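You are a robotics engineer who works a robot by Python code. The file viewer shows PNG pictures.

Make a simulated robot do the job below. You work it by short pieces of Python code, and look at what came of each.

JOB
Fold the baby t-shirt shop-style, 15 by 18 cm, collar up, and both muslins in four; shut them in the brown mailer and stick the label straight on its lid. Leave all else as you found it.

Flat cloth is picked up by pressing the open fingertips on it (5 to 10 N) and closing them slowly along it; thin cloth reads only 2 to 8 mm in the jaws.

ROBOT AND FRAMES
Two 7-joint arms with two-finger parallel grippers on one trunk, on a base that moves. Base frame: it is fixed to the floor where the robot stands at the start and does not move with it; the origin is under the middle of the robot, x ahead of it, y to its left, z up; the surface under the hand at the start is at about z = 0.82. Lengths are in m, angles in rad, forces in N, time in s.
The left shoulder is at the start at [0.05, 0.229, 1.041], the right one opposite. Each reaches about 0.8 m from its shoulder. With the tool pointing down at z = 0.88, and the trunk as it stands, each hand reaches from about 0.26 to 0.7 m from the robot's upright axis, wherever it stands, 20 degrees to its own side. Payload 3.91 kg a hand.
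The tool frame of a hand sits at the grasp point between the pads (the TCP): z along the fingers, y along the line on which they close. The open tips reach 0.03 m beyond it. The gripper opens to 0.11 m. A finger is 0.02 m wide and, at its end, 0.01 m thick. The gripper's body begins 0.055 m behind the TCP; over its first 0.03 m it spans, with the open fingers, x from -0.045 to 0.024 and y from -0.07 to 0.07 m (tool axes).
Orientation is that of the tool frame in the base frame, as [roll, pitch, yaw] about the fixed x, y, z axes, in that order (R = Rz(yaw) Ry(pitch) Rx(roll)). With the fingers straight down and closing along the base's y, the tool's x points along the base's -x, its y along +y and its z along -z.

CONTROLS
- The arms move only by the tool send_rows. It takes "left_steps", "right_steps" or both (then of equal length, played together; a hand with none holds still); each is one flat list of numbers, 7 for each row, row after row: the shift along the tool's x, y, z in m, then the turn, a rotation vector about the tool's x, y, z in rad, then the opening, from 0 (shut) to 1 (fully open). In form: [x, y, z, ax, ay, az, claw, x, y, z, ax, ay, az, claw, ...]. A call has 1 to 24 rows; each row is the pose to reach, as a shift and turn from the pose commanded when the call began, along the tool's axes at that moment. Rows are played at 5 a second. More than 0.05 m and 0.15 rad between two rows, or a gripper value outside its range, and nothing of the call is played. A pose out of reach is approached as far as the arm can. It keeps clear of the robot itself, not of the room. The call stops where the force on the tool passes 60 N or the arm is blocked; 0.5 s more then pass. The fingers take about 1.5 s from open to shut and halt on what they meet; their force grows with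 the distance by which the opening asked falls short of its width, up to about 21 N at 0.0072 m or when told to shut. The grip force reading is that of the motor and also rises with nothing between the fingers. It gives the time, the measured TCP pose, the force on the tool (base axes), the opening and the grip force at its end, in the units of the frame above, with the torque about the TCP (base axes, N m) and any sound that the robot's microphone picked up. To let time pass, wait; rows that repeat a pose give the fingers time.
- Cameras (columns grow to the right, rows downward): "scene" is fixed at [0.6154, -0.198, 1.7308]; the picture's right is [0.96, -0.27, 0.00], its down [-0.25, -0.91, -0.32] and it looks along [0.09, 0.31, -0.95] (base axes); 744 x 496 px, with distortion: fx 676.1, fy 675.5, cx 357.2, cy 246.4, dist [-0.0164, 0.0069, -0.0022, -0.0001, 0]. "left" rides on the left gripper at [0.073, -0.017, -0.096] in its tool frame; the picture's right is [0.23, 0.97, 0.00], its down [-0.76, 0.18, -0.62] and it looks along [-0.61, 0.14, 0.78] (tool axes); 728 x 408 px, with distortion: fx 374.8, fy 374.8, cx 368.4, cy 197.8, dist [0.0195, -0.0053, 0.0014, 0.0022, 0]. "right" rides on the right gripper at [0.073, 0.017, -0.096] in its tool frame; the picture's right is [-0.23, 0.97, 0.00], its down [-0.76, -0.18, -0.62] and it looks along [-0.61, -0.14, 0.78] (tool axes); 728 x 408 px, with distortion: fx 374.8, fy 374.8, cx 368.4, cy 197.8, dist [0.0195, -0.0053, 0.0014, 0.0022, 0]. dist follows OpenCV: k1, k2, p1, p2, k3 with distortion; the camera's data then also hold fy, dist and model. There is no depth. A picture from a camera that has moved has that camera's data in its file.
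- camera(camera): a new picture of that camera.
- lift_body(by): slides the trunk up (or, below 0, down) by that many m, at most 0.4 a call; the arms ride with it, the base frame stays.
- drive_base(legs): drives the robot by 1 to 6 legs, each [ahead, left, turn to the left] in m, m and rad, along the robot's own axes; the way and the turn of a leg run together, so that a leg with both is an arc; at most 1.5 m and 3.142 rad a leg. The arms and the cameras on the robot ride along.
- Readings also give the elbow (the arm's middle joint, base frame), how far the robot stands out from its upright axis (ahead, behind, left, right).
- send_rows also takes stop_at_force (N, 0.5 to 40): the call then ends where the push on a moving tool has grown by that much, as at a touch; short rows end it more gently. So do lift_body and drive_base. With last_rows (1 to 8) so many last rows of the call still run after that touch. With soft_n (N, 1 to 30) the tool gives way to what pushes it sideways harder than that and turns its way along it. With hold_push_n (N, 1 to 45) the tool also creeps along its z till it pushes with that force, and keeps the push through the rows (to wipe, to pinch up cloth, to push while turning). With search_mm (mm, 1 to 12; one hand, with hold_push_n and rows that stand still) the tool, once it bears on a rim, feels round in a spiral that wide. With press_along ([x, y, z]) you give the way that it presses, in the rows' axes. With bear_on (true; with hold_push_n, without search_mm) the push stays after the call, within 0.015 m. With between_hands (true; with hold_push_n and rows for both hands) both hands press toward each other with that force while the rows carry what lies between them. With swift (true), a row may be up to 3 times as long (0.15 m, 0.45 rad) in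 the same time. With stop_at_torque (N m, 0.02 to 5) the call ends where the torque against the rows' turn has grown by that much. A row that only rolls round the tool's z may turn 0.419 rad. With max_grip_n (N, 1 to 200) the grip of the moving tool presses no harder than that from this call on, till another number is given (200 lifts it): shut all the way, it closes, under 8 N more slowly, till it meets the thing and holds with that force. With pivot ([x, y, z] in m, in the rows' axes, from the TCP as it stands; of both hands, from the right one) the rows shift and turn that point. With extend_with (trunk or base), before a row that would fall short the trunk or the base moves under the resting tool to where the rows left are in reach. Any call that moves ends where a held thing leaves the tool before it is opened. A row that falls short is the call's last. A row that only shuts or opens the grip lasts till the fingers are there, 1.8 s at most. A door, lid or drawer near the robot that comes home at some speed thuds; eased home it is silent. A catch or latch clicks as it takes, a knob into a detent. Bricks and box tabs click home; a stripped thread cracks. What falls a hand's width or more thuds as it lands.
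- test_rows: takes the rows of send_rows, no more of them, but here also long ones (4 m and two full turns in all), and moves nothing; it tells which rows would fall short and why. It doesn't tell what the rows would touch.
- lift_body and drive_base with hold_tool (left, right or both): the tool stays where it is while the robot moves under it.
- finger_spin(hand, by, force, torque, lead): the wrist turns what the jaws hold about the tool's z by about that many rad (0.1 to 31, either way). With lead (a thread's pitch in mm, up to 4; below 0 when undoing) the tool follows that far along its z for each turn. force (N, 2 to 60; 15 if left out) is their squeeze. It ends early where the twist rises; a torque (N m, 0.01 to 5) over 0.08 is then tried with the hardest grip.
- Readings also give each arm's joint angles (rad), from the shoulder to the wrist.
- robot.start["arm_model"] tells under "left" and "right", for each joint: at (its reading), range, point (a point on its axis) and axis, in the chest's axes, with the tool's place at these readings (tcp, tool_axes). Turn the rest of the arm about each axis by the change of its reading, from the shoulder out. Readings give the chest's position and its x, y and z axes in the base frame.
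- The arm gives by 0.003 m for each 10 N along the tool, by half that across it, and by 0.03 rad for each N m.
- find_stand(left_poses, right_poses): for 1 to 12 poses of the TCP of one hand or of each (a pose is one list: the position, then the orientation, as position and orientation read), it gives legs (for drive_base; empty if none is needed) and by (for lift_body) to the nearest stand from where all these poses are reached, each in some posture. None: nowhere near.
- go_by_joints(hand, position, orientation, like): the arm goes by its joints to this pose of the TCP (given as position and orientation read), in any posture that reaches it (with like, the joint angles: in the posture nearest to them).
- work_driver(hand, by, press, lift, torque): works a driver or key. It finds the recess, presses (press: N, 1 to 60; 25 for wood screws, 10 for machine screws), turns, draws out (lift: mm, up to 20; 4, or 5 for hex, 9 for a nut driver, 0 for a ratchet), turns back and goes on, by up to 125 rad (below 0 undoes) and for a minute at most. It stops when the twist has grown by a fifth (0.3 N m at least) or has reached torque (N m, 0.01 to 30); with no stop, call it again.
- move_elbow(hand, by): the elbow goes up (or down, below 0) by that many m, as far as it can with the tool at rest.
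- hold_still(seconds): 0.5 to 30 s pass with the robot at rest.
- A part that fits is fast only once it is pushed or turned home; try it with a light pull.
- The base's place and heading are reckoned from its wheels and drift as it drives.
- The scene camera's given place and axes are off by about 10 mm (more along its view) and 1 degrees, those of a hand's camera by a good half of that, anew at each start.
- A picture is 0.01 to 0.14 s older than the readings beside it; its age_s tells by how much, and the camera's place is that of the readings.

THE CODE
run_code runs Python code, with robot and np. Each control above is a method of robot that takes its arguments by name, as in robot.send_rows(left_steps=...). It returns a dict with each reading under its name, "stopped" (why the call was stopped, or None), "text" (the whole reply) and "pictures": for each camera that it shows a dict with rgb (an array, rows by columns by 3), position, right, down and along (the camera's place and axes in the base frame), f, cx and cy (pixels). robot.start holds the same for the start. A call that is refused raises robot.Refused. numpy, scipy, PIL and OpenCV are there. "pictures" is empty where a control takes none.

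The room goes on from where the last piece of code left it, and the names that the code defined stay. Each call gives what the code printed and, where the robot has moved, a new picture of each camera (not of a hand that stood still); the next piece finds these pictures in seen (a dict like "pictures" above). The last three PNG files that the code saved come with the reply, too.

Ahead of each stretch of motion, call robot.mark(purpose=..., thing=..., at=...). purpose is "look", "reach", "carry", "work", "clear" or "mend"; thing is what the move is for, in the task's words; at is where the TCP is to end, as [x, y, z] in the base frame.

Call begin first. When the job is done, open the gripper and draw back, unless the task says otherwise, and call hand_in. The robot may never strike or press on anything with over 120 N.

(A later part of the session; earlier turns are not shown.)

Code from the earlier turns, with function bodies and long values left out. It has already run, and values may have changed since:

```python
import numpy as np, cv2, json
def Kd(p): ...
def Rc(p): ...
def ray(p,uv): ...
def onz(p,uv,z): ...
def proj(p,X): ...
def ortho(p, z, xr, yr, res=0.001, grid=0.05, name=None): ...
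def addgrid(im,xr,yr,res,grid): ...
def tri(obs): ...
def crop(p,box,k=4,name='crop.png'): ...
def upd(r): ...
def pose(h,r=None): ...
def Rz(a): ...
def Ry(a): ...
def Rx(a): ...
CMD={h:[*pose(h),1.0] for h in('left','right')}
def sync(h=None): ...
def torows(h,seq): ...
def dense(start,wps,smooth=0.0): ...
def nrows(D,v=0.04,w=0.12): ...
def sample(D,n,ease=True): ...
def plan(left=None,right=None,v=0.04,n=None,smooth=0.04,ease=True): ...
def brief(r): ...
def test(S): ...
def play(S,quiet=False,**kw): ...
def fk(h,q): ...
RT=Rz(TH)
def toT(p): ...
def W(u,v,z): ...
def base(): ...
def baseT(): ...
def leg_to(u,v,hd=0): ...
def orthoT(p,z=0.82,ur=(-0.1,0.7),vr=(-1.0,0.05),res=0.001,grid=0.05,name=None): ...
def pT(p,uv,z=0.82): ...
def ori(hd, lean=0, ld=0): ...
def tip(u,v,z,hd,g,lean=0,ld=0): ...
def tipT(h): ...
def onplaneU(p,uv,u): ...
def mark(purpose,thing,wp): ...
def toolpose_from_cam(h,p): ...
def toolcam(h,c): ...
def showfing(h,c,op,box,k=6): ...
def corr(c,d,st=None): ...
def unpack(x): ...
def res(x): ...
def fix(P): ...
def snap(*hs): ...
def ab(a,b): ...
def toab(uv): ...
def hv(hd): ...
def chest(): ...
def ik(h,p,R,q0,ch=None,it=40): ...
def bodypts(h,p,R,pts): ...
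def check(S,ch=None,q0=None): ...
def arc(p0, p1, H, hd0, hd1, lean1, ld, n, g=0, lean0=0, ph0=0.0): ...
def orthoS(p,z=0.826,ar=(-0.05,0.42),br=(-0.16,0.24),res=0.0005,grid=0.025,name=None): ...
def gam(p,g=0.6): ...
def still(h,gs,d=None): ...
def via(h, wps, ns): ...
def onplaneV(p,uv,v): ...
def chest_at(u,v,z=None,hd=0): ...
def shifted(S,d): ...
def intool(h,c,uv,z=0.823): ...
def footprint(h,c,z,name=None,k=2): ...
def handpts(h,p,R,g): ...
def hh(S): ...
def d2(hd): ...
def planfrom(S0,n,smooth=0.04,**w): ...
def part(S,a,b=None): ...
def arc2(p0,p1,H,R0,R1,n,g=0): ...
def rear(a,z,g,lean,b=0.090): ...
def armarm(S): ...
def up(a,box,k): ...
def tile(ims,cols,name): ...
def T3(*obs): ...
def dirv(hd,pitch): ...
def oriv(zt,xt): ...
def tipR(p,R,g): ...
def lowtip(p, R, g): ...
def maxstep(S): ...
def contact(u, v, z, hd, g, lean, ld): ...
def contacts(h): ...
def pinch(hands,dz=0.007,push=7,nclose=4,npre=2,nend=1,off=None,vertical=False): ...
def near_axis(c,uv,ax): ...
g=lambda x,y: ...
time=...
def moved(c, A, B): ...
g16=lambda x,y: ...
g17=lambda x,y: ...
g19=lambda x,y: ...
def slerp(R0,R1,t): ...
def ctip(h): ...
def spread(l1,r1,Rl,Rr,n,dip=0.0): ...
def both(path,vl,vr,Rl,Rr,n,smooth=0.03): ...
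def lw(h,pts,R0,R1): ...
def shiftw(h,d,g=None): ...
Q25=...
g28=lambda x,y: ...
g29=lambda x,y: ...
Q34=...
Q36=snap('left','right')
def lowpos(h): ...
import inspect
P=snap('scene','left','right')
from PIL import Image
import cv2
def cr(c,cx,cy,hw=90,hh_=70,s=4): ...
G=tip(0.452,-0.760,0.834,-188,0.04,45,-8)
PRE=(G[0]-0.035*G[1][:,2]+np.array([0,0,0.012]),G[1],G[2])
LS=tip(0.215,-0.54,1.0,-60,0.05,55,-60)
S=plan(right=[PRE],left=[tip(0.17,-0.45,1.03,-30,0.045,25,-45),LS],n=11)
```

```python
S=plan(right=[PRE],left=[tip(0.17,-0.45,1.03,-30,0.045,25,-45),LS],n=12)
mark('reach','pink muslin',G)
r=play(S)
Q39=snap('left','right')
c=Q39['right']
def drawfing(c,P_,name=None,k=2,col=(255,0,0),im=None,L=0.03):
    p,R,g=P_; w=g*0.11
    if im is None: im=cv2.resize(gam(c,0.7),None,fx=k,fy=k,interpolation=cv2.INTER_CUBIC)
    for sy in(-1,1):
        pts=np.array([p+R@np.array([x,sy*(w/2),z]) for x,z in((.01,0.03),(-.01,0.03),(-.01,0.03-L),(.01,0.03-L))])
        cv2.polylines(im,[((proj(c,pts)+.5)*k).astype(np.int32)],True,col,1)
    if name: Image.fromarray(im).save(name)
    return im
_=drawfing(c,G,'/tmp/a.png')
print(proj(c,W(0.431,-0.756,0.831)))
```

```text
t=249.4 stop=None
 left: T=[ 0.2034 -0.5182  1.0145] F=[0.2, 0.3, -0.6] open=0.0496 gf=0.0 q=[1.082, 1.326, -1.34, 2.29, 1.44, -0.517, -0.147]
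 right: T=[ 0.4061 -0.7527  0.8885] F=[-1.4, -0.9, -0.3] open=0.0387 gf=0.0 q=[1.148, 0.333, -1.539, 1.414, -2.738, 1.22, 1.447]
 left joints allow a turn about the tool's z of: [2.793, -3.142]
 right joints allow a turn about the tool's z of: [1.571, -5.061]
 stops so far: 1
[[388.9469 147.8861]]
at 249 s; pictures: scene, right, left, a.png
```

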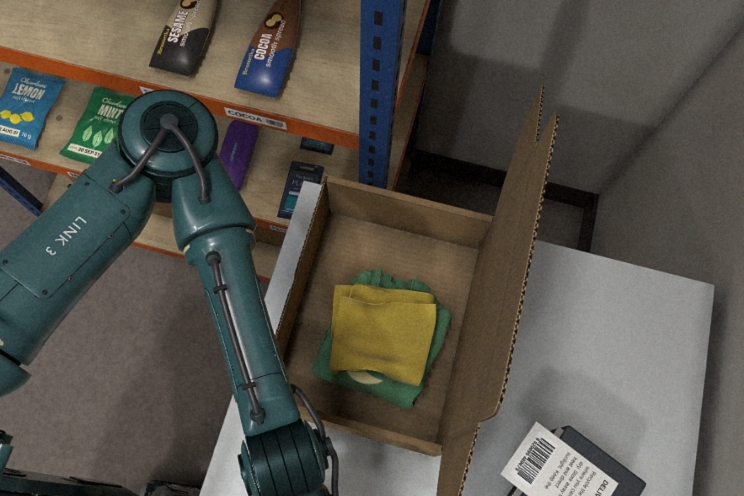

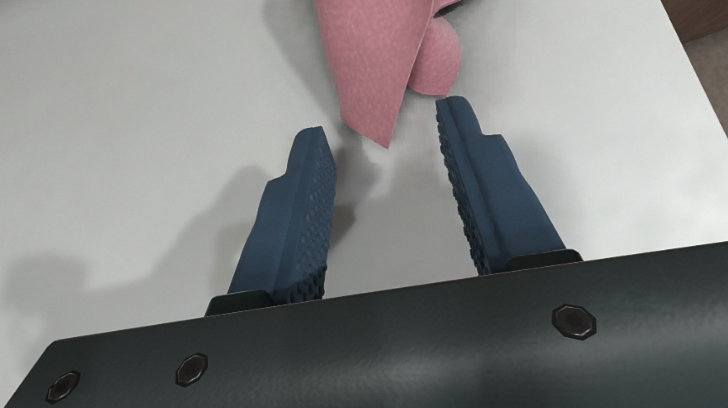

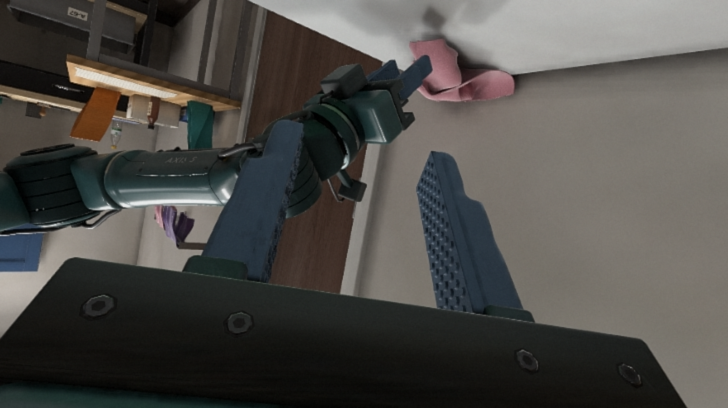

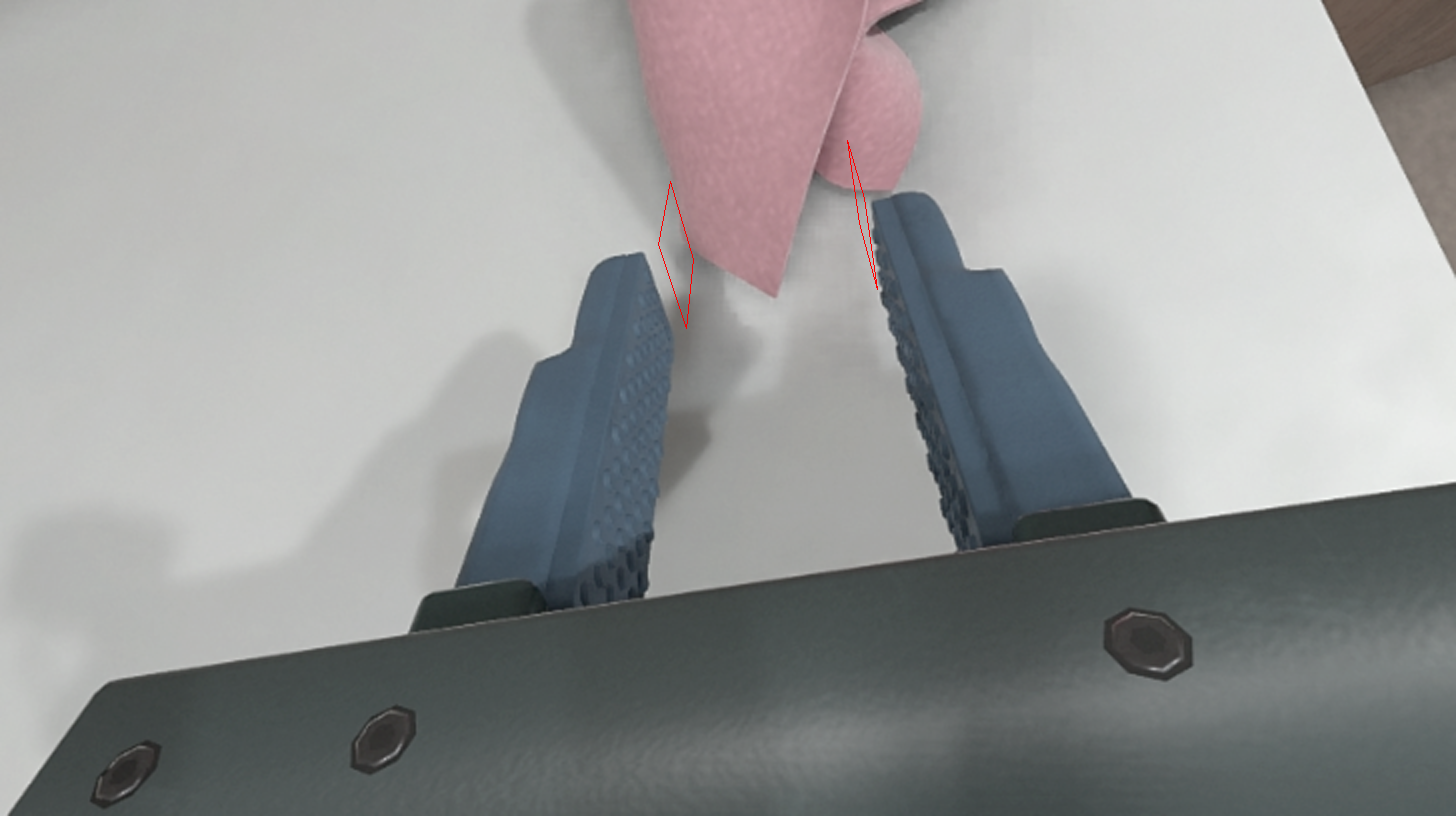

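```python
G=tip(0.451,-0.7575,0.8335,-188,0.038,45,-8)
Gc=(G[0],G[1],0.0)
mark('reach','pink muslin',G)
S={'right':via('right',[G],[4])}
r=play(S,stop_at_force=6)
if not r['stopped']:
    r=play({'right':via('right',[Gc],[5])})
Q40=snap('left','right')
```

```text
t=252.1 stop=stopped in row 4 (right hand): the force on the tool changed by as much as was asked; the commanded pose now lies on the row's line, as far along as the tool got
 left: T=[ 0.2032 -0.5179  1.0146] F=[0.2, 0.1, -0.5] open=0.0496 gf=0.1 q=[1.08, 1.326, -1.342, 2.288, 1.438, -0.515, -0.147]
 right: T=[ 0.4284 -0.7533  0.8528] F=[-2.5, -1.4, 2.1] open=0.0387 gf=0.1 q=[1.145, 0.265, -1.618, 1.223, -2.738, 1.073, 1.478]
 right joints allow a turn about the tool's z of: [1.571, -5.061]
 stops so far: 1
 stopped in row 4 (right hand): the force on the tool changed by as much as was asked; the commanded pose now lies on the row's line, as far along as the tool got
at 252 s; pictures: scene, right
```

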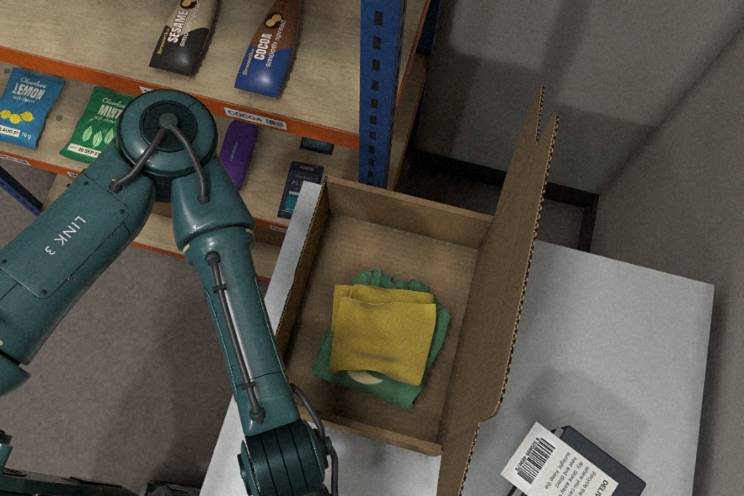

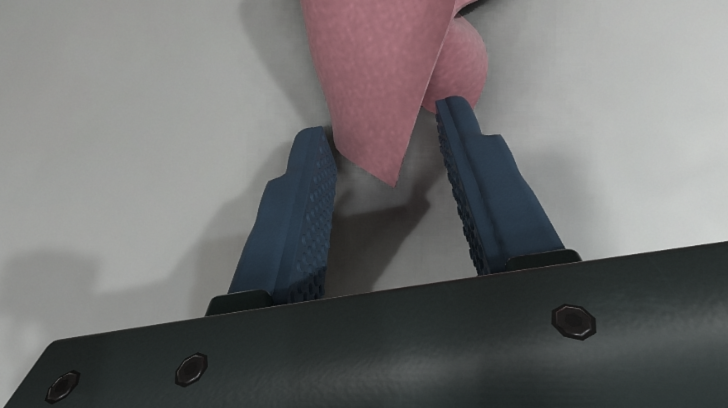

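```python
p,R,g=CMD['right']; print(tipT('right'))
mark('work','pink muslin',p)
r=play({'right':via('right',[(p+np.array([0,0,0.0005]),R,0.0)],[5])})
Q40=snap('left','right')
```

```text
[ 0.4495 -0.7563  0.8317]
t=258.9 stop=None
 left: T=[ 0.2035 -0.5179  1.0146] F=[0.1, -0.1, -0.4] open=0.0496 gf=0.0 q=[1.08, 1.326, -1.342, 2.288, 1.438, -0.515, -0.147]
 right: T=[ 0.429  -0.7539  0.8532] F=[-1.5, -1.0, -0.2] open=0.0019 gf=11.9 q=[1.147, 0.267, -1.614, 1.222, -2.73, 1.072, 1.47]
 right joints allow a turn about the tool's z of: [1.571, -5.061]
 stops so far: 1
at 259 s; pictures: scene, right
```

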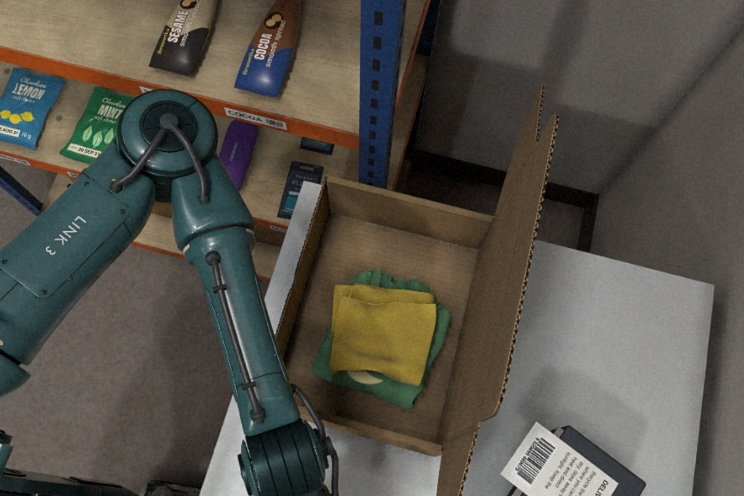

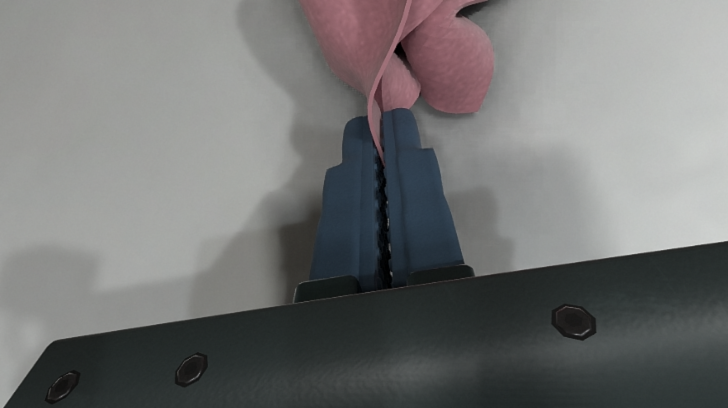

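```python
H1=tip(0.33,-0.75,1.28,-180,0,48,0)
S=plan(right=[tip(0.43,-0.757,0.93,-188,0,45,-8),tip(0.35,-0.752,1.08,-184,0,46,-4),tip(0.33,-0.75,1.16,-182,0,47,-2),H1],n=20)
maxstep(S); t=test(S); check(S); armarm(S)
if 'every row' in t['text']:
    mark('carry','pink muslin',H1)
    r=play(S)
    time.sleep(1.5)
    Q41=snap('left','right')
```

```text
right maxstep 0.027 0.013
every row is in reach
right ikerr 0.0 {'lid': (0.265, 10), 'wall': (0.358, 0), 'printer': (0.273, 0), 'shelf': (0.716, 11)} lowest body z 0.868 q [ 1.84  0.42 -1.14  1.77 -2.05  1.81  1.18] elbow [ 0.1269 -1.0139  1.2886]
arm-arm min 0.15 at 2
t=264.1 stop=None
 left: T=[ 0.2035 -0.5179  1.0146] F=[0.0, -0.2, -0.4] open=0.0496 gf=0.0 q=[1.084, 1.326, -1.342, 2.29, 1.44, -0.517, -0.147]
 right: T=[ 0.3101 -0.7498  1.3003] F=[-1.3, -0.7, -0.5] open=0.0019 gf=12.2 q=[1.892, 0.429, -1.203, 1.756, -2.009, 1.772, 1.187]
 right joints allow a turn about the tool's z of: [1.92, -4.189]
 stops so far: 1
at 266 s; pictures: scene, right
```

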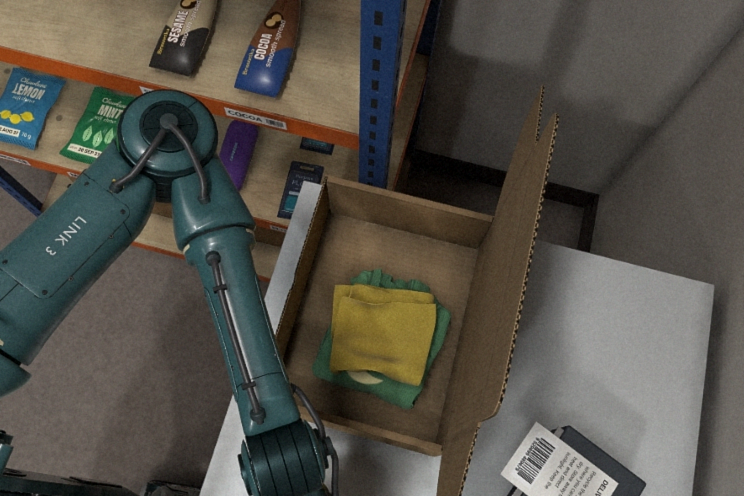

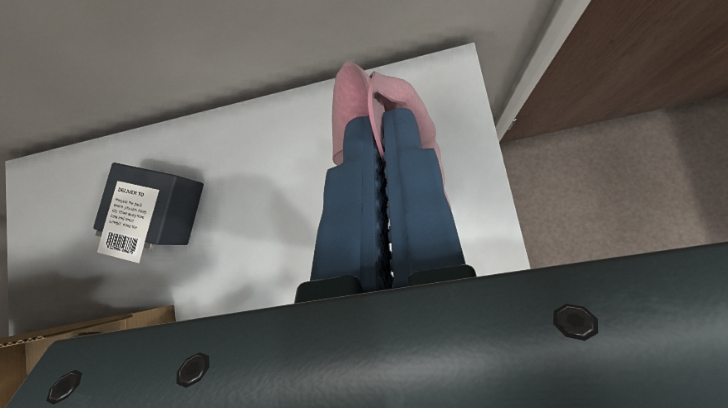

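```python
ims=[]
for i in range(4):
    q=snap('left'); ims.append(q['left']['rgb'][::-1,::-1]); time.sleep(0.15)
Q42=snap('left','right')
Image.fromarray(np.vstack([np.hstack(ims[:2]),np.hstack(ims[2:])])).save('/tmp/a.png')
Image.fromarray(cv2.resize(gam(Q42['left'],0.7),None,fx=2,fy=2,interpolation=cv2.INTER_CUBIC)).save('/tmp/b.png')
```

```text
at 267 s; pictures: a.png, b.png
```

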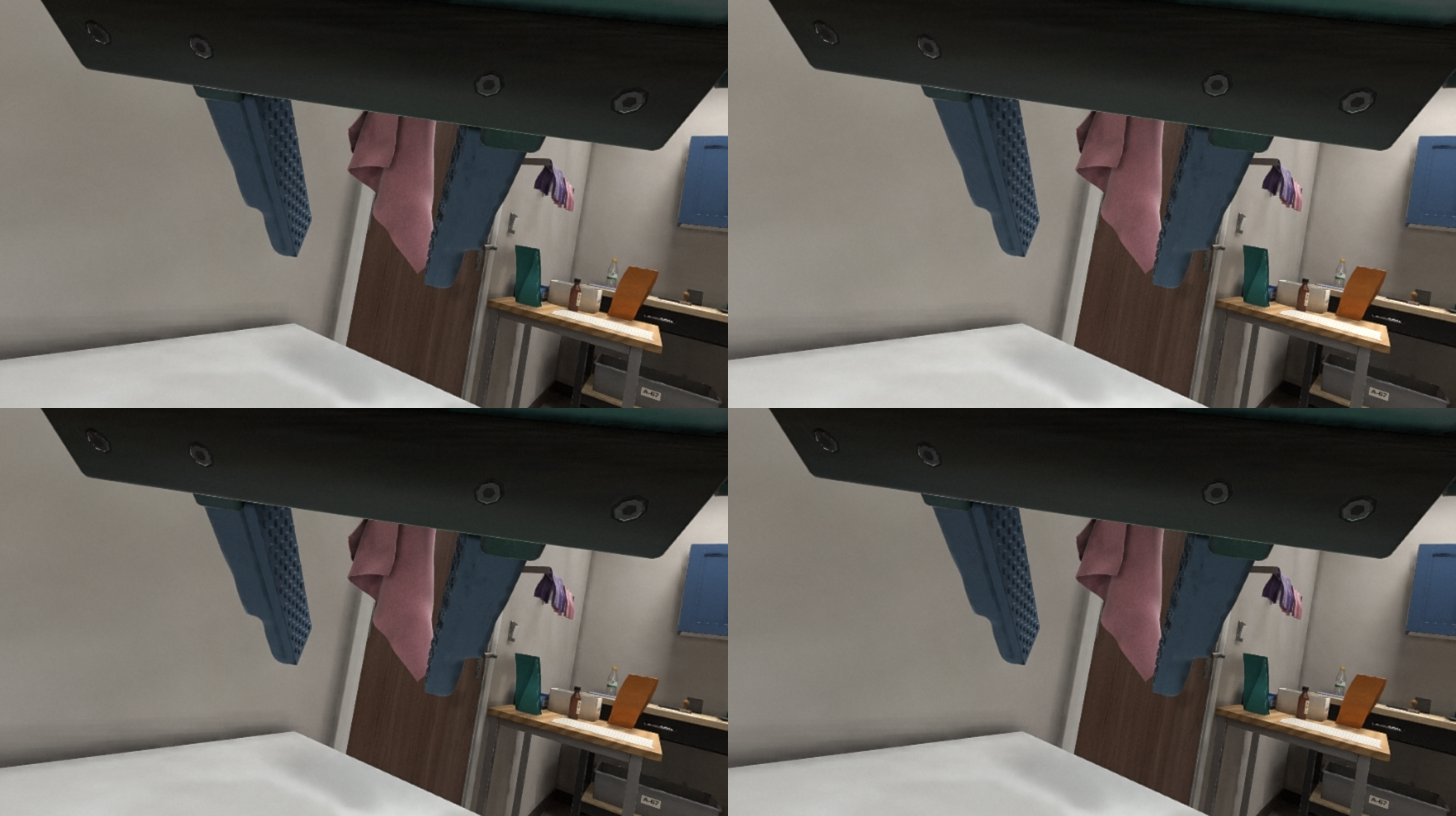

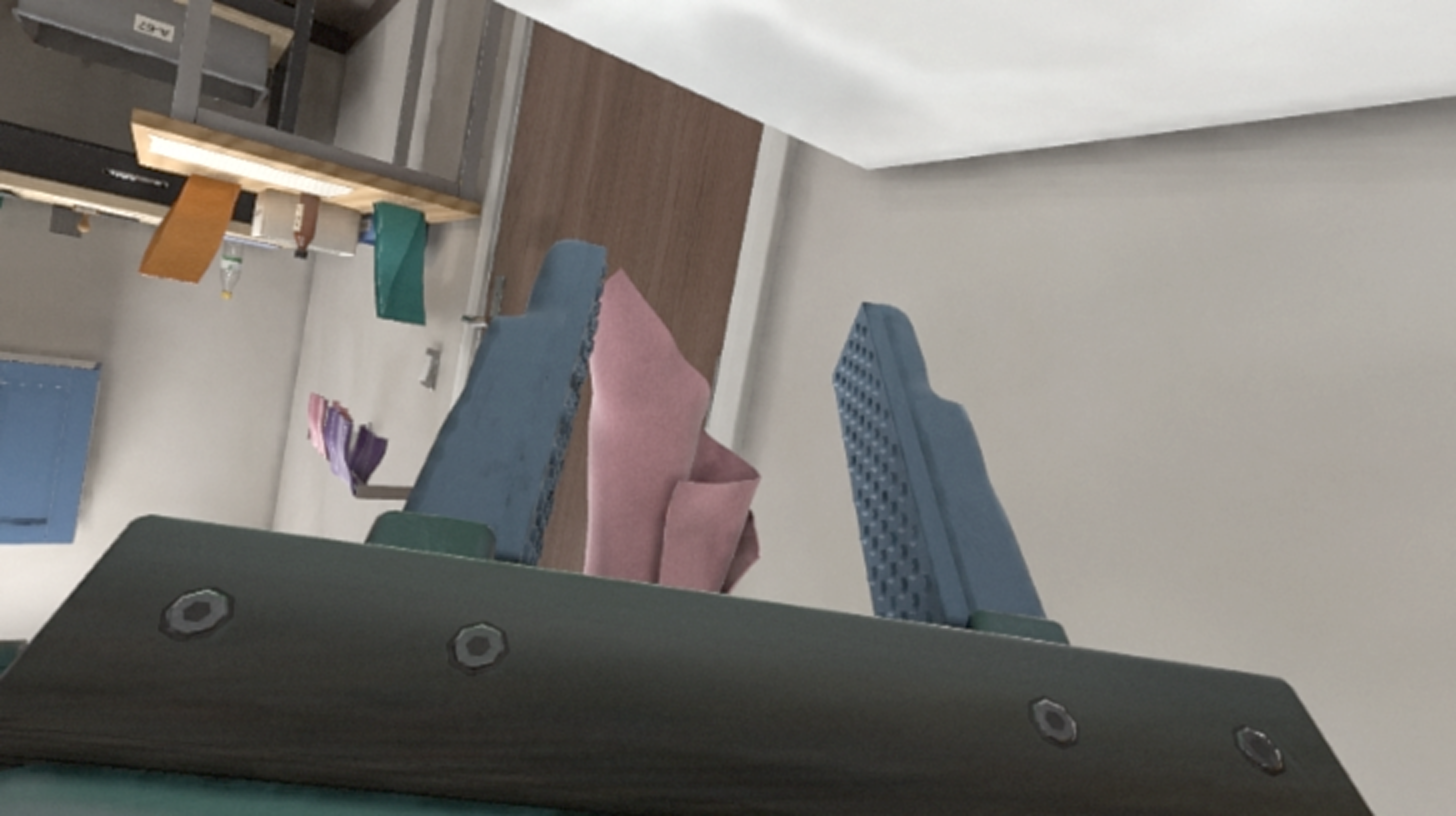

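```python
c=Q42['left']
def rayT(c,uv):
    o=np.array(c['position']); 
    a=toT(onz(c,uv,o[2]-0.1)); oT=toT(o); d=a-oT
    dd=ray(c,uv)
    dd=dd[1] if isinstance(dd,tuple) else dd
    dd=np.ravel(dd)@RT
    return oT,dd/np.linalg.norm(dd)
def atdist(c,uv,D):
    o,d=rayT(c,uv); return o+d*D/np.hypot(d[0],d[1])
print(toT(c['position']))
for nm,uv in (('bottom',(311,134)),('side1',(338,241)),('f1',(379,238)),('side2',(379,278)),('s2b',(375,256)),('k',(354,193))):
    print(nm,[atdist(c,uv,D).round(3).tolist() for D in (0.27,0.30,0.33,0.36)])
Image.fromarray(np.hstack([cr(dict(rgb=gam(Q42['left'],0.7)),340,220,70,95,6),cr(dict(rgb=gam(Q42['right'],0.7)),385,140,70,95,6)])).save('/tmp/a.png')
```

```text
[ 0.1257 -0.4161  1.005 ]
bottom [[0.254, -0.653, 0.98], [0.269, -0.68, 0.978], [0.283, -0.706, 0.975], [0.297, -0.733, 0.972]]
side1 [[0.282, -0.636, 1.052], [0.299, -0.661, 1.058], [0.317, -0.685, 1.063], [0.334, -0.71, 1.068]]
f1 [[0.305, -0.618, 1.045], [0.324, -0.641, 1.049], [0.344, -0.663, 1.053], [0.364, -0.686, 1.058]]
side2 [[0.309, -0.615, 1.073], [0.329, -0.637, 1.081], [0.349, -0.659, 1.088], [0.37, -0.681, 1.096]]
s2b [[0.304, -0.619, 1.058], [0.324, -0.641, 1.064], [0.344, -0.664, 1.07], [0.364, -0.686, 1.076]]
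k [[0.286, -0.633, 1.016], [0.304, -0.657, 1.017], [0.322, -0.682, 1.018], [0.34, -0.706, 1.02]]
at 267 s; pictures: a.png
```

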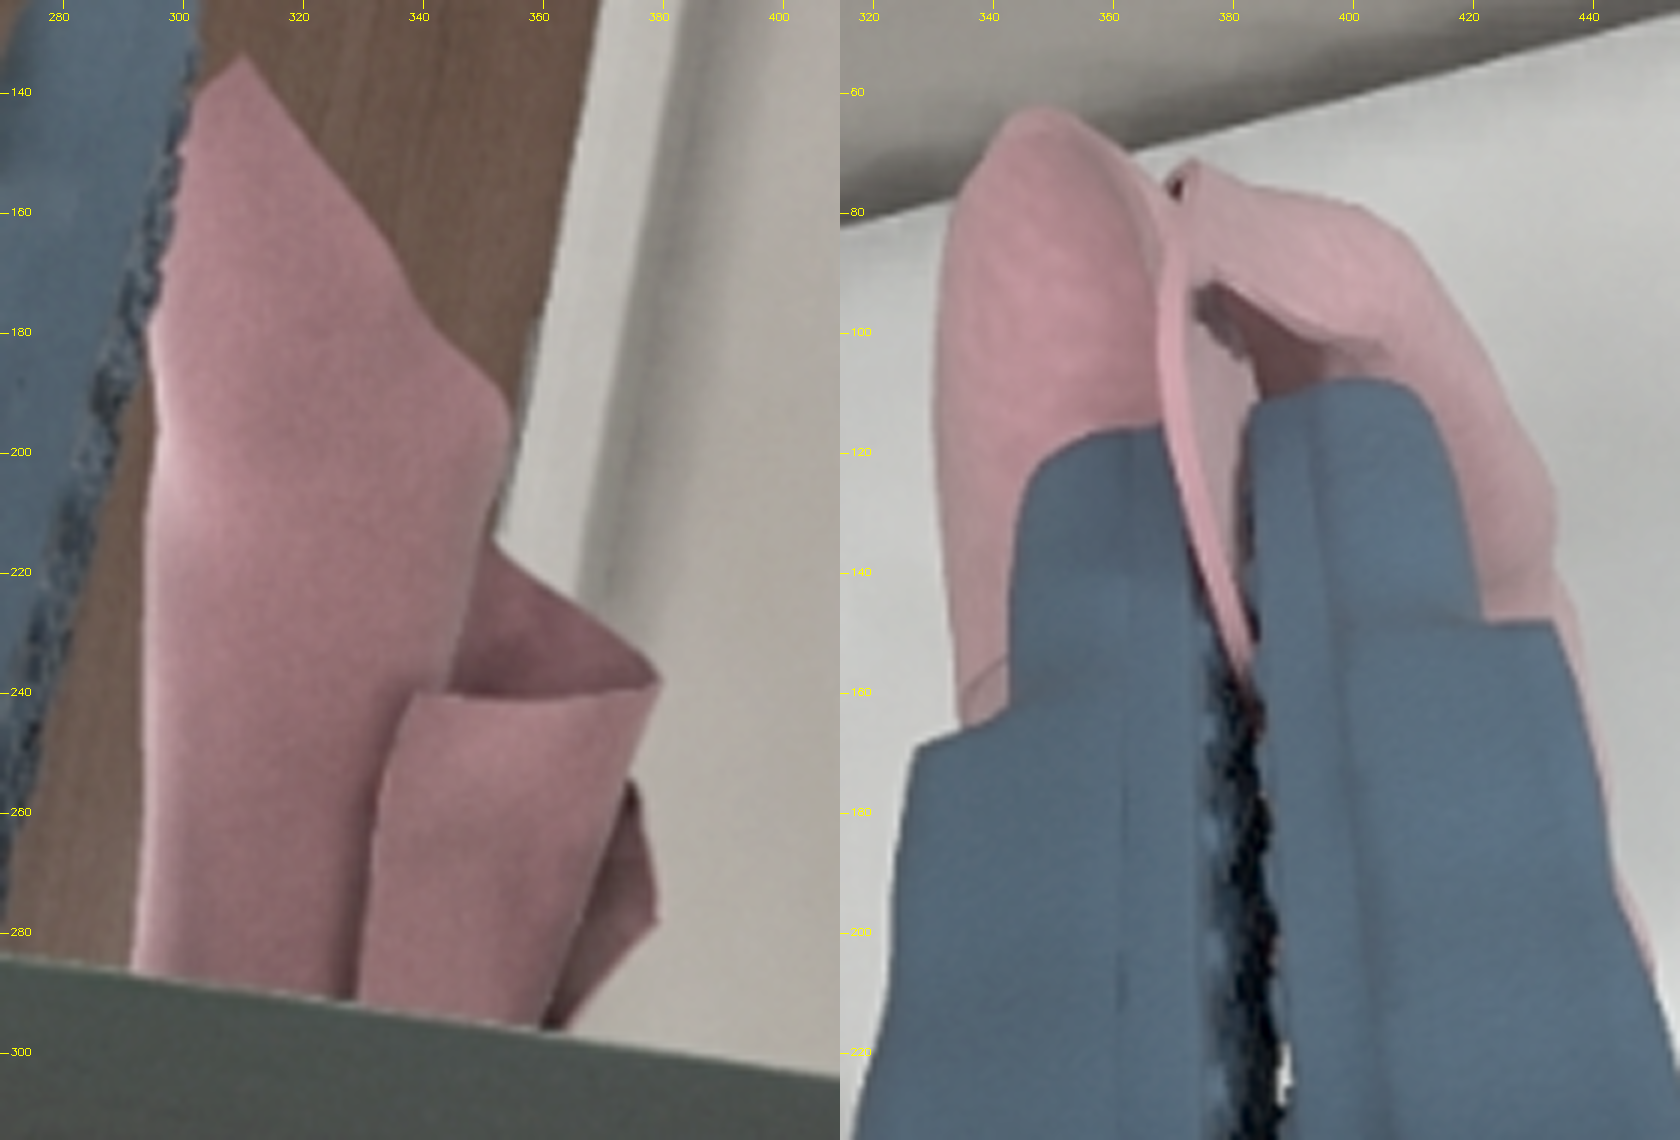

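```python
A_r=pose('right'); cA=Q42['left']
print(T3((Q42['right'],(335,160)),(Q42['left'],(379,238))))
print(T3((Q42['right'],(335,165)),(Q42['left'],(338,241))))
for yaw in (-35,-45,-55):
    H2=tip(0.39,-0.74,1.23,-180+yaw,0,48,yaw)
    Rm=H2[1]@A_r[1].T
    K=toT(H2[0]+Rm@(W(0.346,-0.726,1.072)-A_r[0])); print(yaw,'corner',K)
    hd=-15; RB=oriv(dirv(hd,22),[0,0,-1])
    LP=tipR(K-0.085*dirv(hd,22),RB,0.03)
    S=plan(right=[H2],left=[LP],n=12)
    maxstep(S); t=test(S); check(S); armarm(S)
```

```text
[ 0.3828 -0.6907  1.0642] [[9.6, 7.0], [9.7, 6.0]]
[ 0.3828 -0.6907  1.0642]
[ 0.3602 -0.703   1.0792] [[22.1, 19.3], [23.1, 13.8]]
[ 0.3602 -0.703   1.0792]
-35 corner [ 0.4162 -0.7277  1.022 ]
left maxstep 0.021 0.078
right maxstep 0.008 0.06
every row is in reach
left ikerr 0.0001 {'lid': (0.046, 0), 'wall': (0.064, 9), 'printer': (0.202, 0), 'shelf': (0.113, 0)} lowest body z 0.987 q [ 1.01  0.31 -1.23  2.    0.02 -1.43  1.15] elbow [ 0.1126 -0.3689  1.0475]
right ikerr 0.0001 {'lid': (0.285, 11), 'wall': (0.472, 11), 'printer': (0.443, 11), 'shelf': (0.636, 11)} lowest body z 1.142 q [ 1.87  0.09 -1.41  1.29 -2.2   1.95  1.57] elbow [ 0.1455 -0.9141  1.2969]
arm-arm min 0.131 at 11
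-45 corner [ 0.4179 -0.7325  1.022 ]
left maxstep 0.021 0.078
right maxstep 0.009 0.078
every row is in reach
left ikerr 0.0001 {'lid': (0.046, 0), 'wall': (0.065, 9), 'printer': (0.202, 0), 'shelf': (0.113, 0)} lowest body z 0.988 q [ 1.01  0.3  -1.24  1.98  0.02 -1.43  1.15] elbow [ 0.1141 -0.3737  1.0478]
right ikerr 0.0001 {'lid': (0.28, 11), 'wall': (0.469, 11), 'printer': (0.44, 11), 'shelf': (0.62, 11)} lowest body z 1.142 q [ 1.9  -0.   -1.47  1.13 -2.18  2.01  1.65] elbow [ 0.1427 -0.8846  1.304 ]
arm-arm min 0.135 at 11
-55 corner [ 0.4188 -0.7374  1.022 ]
left maxstep 0.022 0.078
right maxstep 0.009 0.093
every row is in reach
left ikerr 0.0001 {'lid': (0.046, 0), 'wall': (0.065, 9), 'printer': (0.202, 0), 'shelf': (0.113, 0)} lowest body z 0.988 q [ 1.02  0.28 -1.24  1.97  0.01 -1.43  1.15] elbow [ 0.1154 -0.3785  1.0479]
right ikerr 0.0002 {'lid': (0.269, 11), 'wall': (0.462, 11), 'printer': (0.436, 11), 'shelf': (0.609, 11)} lowest body z 1.142 q [ 1.97 -0.11 -1.61  0.92 -2.04  2.01  1.74] elbow [ 0.1329 -0.8518  1.3194]
arm-arm min 0.137 at 11
at 267 s; pictures: scene
```

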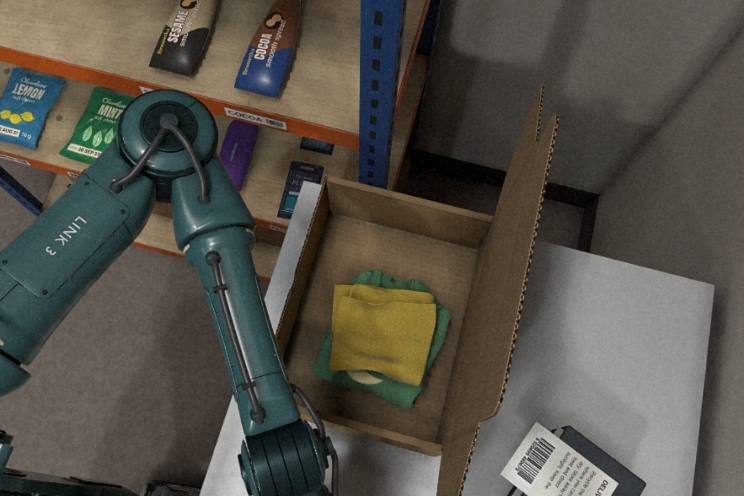

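```python
yaw=-45
H2=tip(0.39,-0.74,1.23,-180+yaw,0,48,yaw)
K=np.array([0.418,-0.730,1.022]); hd=-10; RB=oriv(dirv(hd,22),[0,0,-1])
LP=tipR(K-0.10*dirv(hd,22)+np.array([0,0.005,0]),RB,0.03)
S=plan(right=[H2],left=[LP],n=14)
maxstep(S); t=test(S); armarm(S)
if 'every row' in t['text']:
    mark('reach','pink muslin',LP)
    r=play(S); time.sleep(2.0)
    Q43=snap('left','right')
    Image.fromarray(cv2.resize(gam(Q43['left'],0.7),None,fx=2,fy=2,interpolation=cv2.INTER_CUBIC)).save('/tmp/b.png')
```

```text
left maxstep 0.018 0.075
right maxstep 0.007 0.066
every row is in reach
arm-arm min 0.137 at 13
t=269.9 stop=None
 left: T=[ 0.3009 -0.7037  1.0664] F=[0.0, 0.2, -0.6] open=0.0295 gf=0.1 q=[1.002, 0.243, -1.246, 2.0, -0.042, -1.58, 1.176]
 right: T=[ 0.3765 -0.724   1.2503] F=[-0.9, -1.0, -0.7] open=0.0019 gf=11.9 q=[2.101, -0.019, -1.799, 1.114, -1.817, 1.812, 1.74]
 left joints allow a turn about the tool's z of: [5.061, -2.094]
 right joints allow a turn about the tool's z of: [1.222, -4.712]
 stops so far: 1
at 271 s; pictures: scene, right, left, b.png
```

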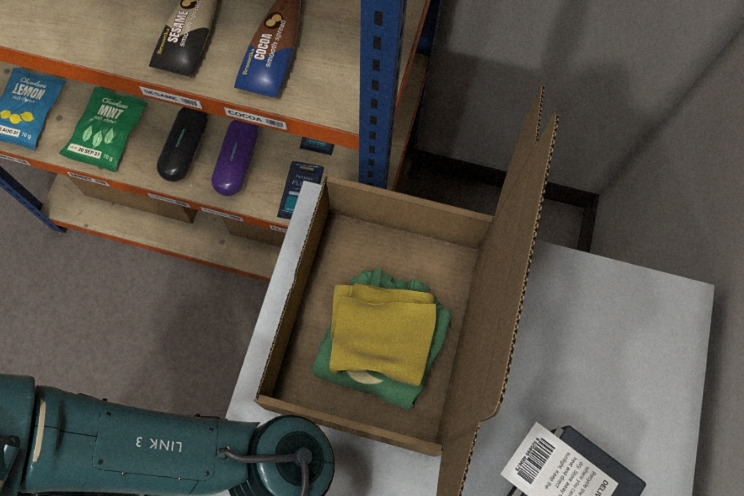

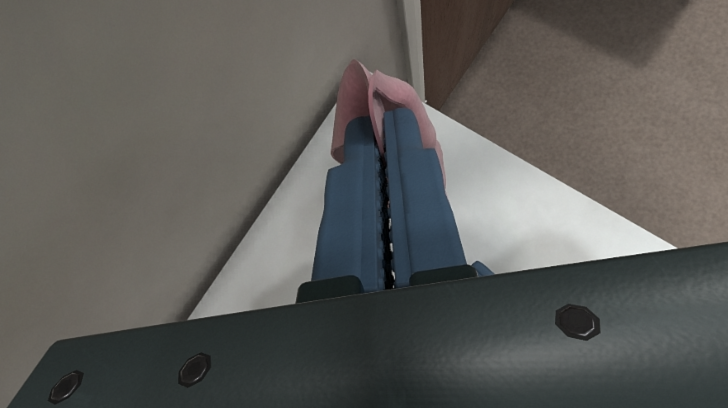

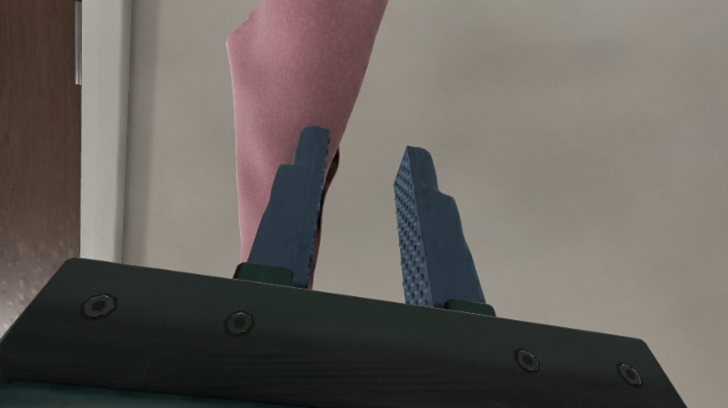

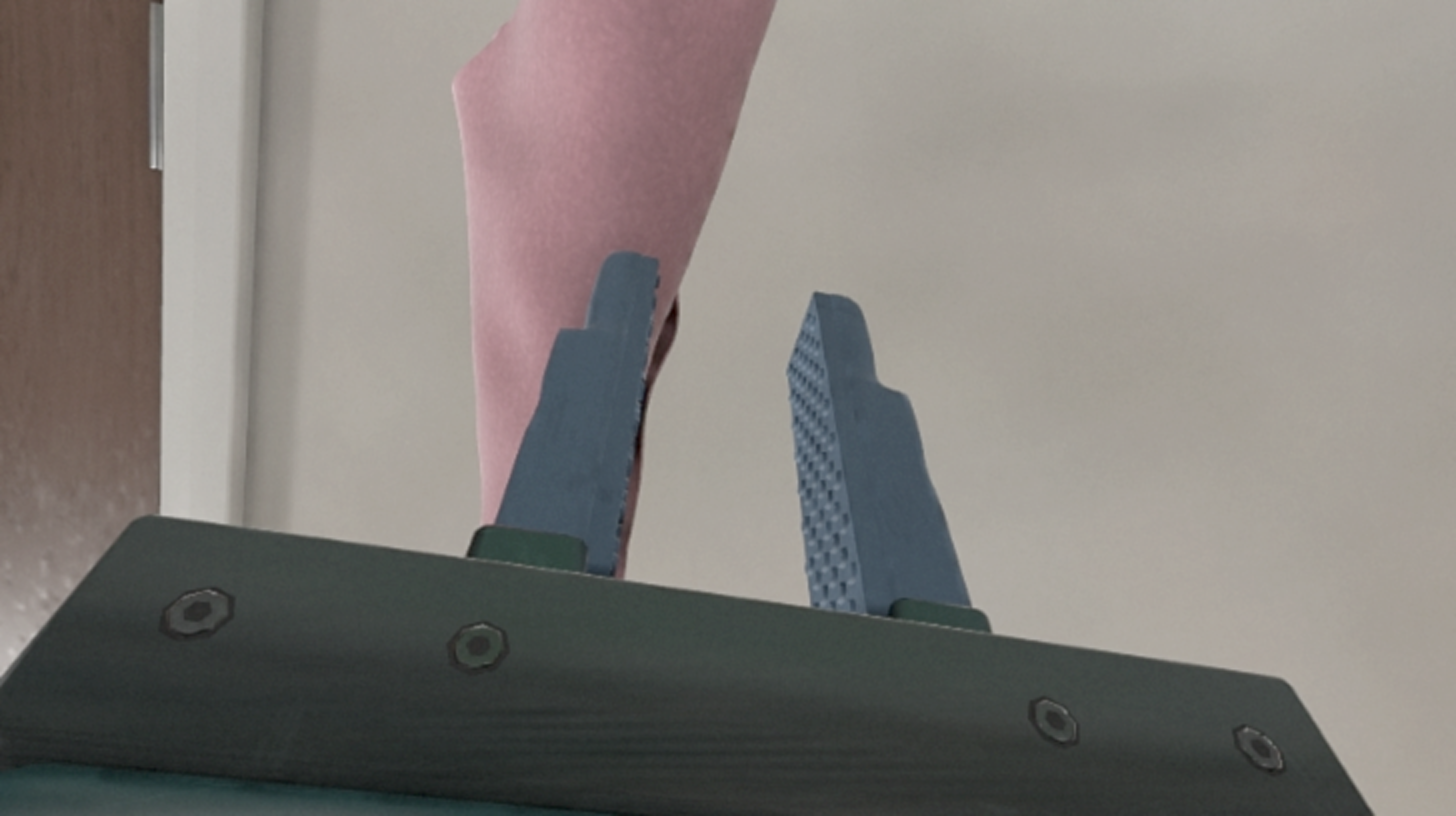

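```python
cB=Q43['left']; B_r=pose('right')
cA2=moved(cA,A_r,B_r)
Image.fromarray(cr(dict(rgb=gam(cB,0.6)),330,200,60,95,7)).save('/tmp/a.png')
for uvA,nm in (((338,241),'corner'),((379,238),'fold'),((354,193),'F3'),((330,285),'edge')):
    print(nm,[ (round(D,2),proj(cB,W(*atdist(cA2,uvA,D))).round(0).tolist()) for D in (0.33,0.35,0.37,0.39,0.41,0.43)])
print(T3((cA2,(379,238)),(cB,(339,150))))
print(T3((cA2,(338,241)),(cB,(322,195))))
```

```text
corner [(0.33, [[428.0, 78.0]]), (0.35, [[397.0, 77.0]]), (0.37, [[364.0, 76.0]]), (0.39, [[331.0, 75.0]]), (0.41, [[298.0, 74.0]]), (0.43, [[264.0, 72.0]])]
fold [(0.33, [[422.0, 66.0]]), (0.35, [[394.0, 65.0]]), (0.37, [[366.0, 63.0]]), (0.39, [[337.0, 61.0]]), (0.41, [[309.0, 59.0]]), (0.43, [[281.0, 58.0]])]
F3 [(0.33, [[444.0, 4.0]]), (0.35, [[412.0, -2.0]]), (0.37, [[380.0, -9.0]]), (0.39, [[347.0, -16.0]]), (0.41, [[314.0, -23.0]]), (0.43, [[279.0, -30.0]])]
edge [(0.33, [[414.0, 141.0]]), (0.35, [[382.0, 144.0]]), (0.37, [[351.0, 147.0]]), (0.39, [[319.0, 150.0]]), (0.41, [[286.0, 153.0]]), (0.43, [[254.0, 156.0]])]
[ 0.4558 -0.7371  1.0427] [[-10.0, 29.1], [2.3, -43.5]]
[ 0.4558 -0.7371  1.0427]
[ 0.4085 -0.739   1.0593] [[-15.9, 32.1], [0.4, -60.2]]
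[ 0.4085 -0.739   1.0593]
at 271 s; pictures: a.png
```

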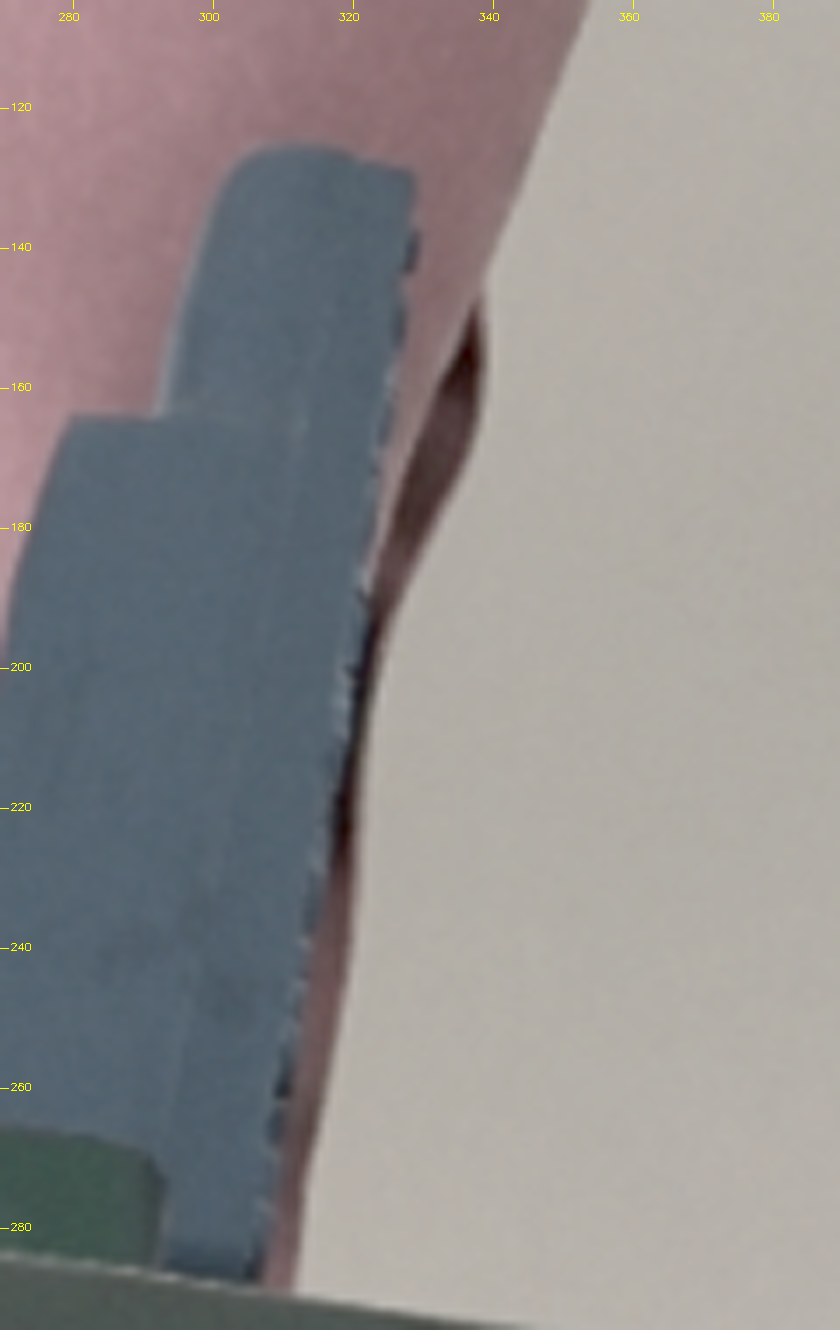

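```python
H3=tip(0.35,-0.76,1.21,-90,0,20,90)
Hm=tip(0.38,-0.755,1.225,-160,0,35,20)
hd=-45; RB=oriv(dirv(hd,22),[0,0,-1])
LP=tipR((0.225,-0.60,1.035),RB,0.06)
S=plan(right=[Hm,H3],n=20)
SL=plan(left=[LP],n=10)['left']; S['left']=SL+[SL[-1]]*10
maxstep(S); t=test(S); check(S); armarm(S)
if 'every row' in t['text']:
    mark('work','pink muslin',H3)
    r=play(S); time.sleep(2.5)
    Q44=snap('left','right')
    Image.fromarray(cv2.resize(gam(Q44['left'],0.7),None,fx=2,fy=2,interpolation=cv2.INTER_CUBIC)).save('/tmp/b.png')
```

```text
right maxstep 0.005 0.138
left maxstep 0.019 0.072
every row is in reach
right ikerr 0.0001 {'lid': (0.283, 0), 'wall': (0.471, 0), 'printer': (0.44, 0), 'shelf': (0.623, 0)} lowest body z 1.142 q [ 1.89  0.38 -1.41  1.05 -1.18  1.72 -0.79] elbow [ 0.1281 -1.0009  1.2992]
left ikerr 0.0 {'lid': (0.097, 9), 'wall': (0.057, 2), 'printer': (0.234, 0), 'shelf': (0.136, 19)} lowest body z 0.981 q [ 0.89  1.13 -1.22  2.46  0.36 -0.64  0.91] elbow [-0.0231 -0.1736  1.1129]
arm-arm min 0.139 at 0
t=274.8 stop=None
 left: T=[ 0.2061 -0.5798  1.0433] F=[0.0, -0.1, -0.6] open=0.0583 gf=0.1 q=[0.885, 1.124, -1.222, 2.454, 0.354, -0.651, 0.908]
 right: T=[ 0.3517 -0.7696  1.2378] F=[-0.5, -0.3, 0.1] open=0.0019 gf=12.7 q=[1.888, 0.367, -1.391, 1.03, -1.19, 1.737, -0.784]
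 left joints allow a turn about the tool's z of: [5.061, -3.491]
 right joints allow a turn about the tool's z of: [4.189, -2.269]
 stops so far: 1
at 277 s; pictures: scene, right, left, b.png
```

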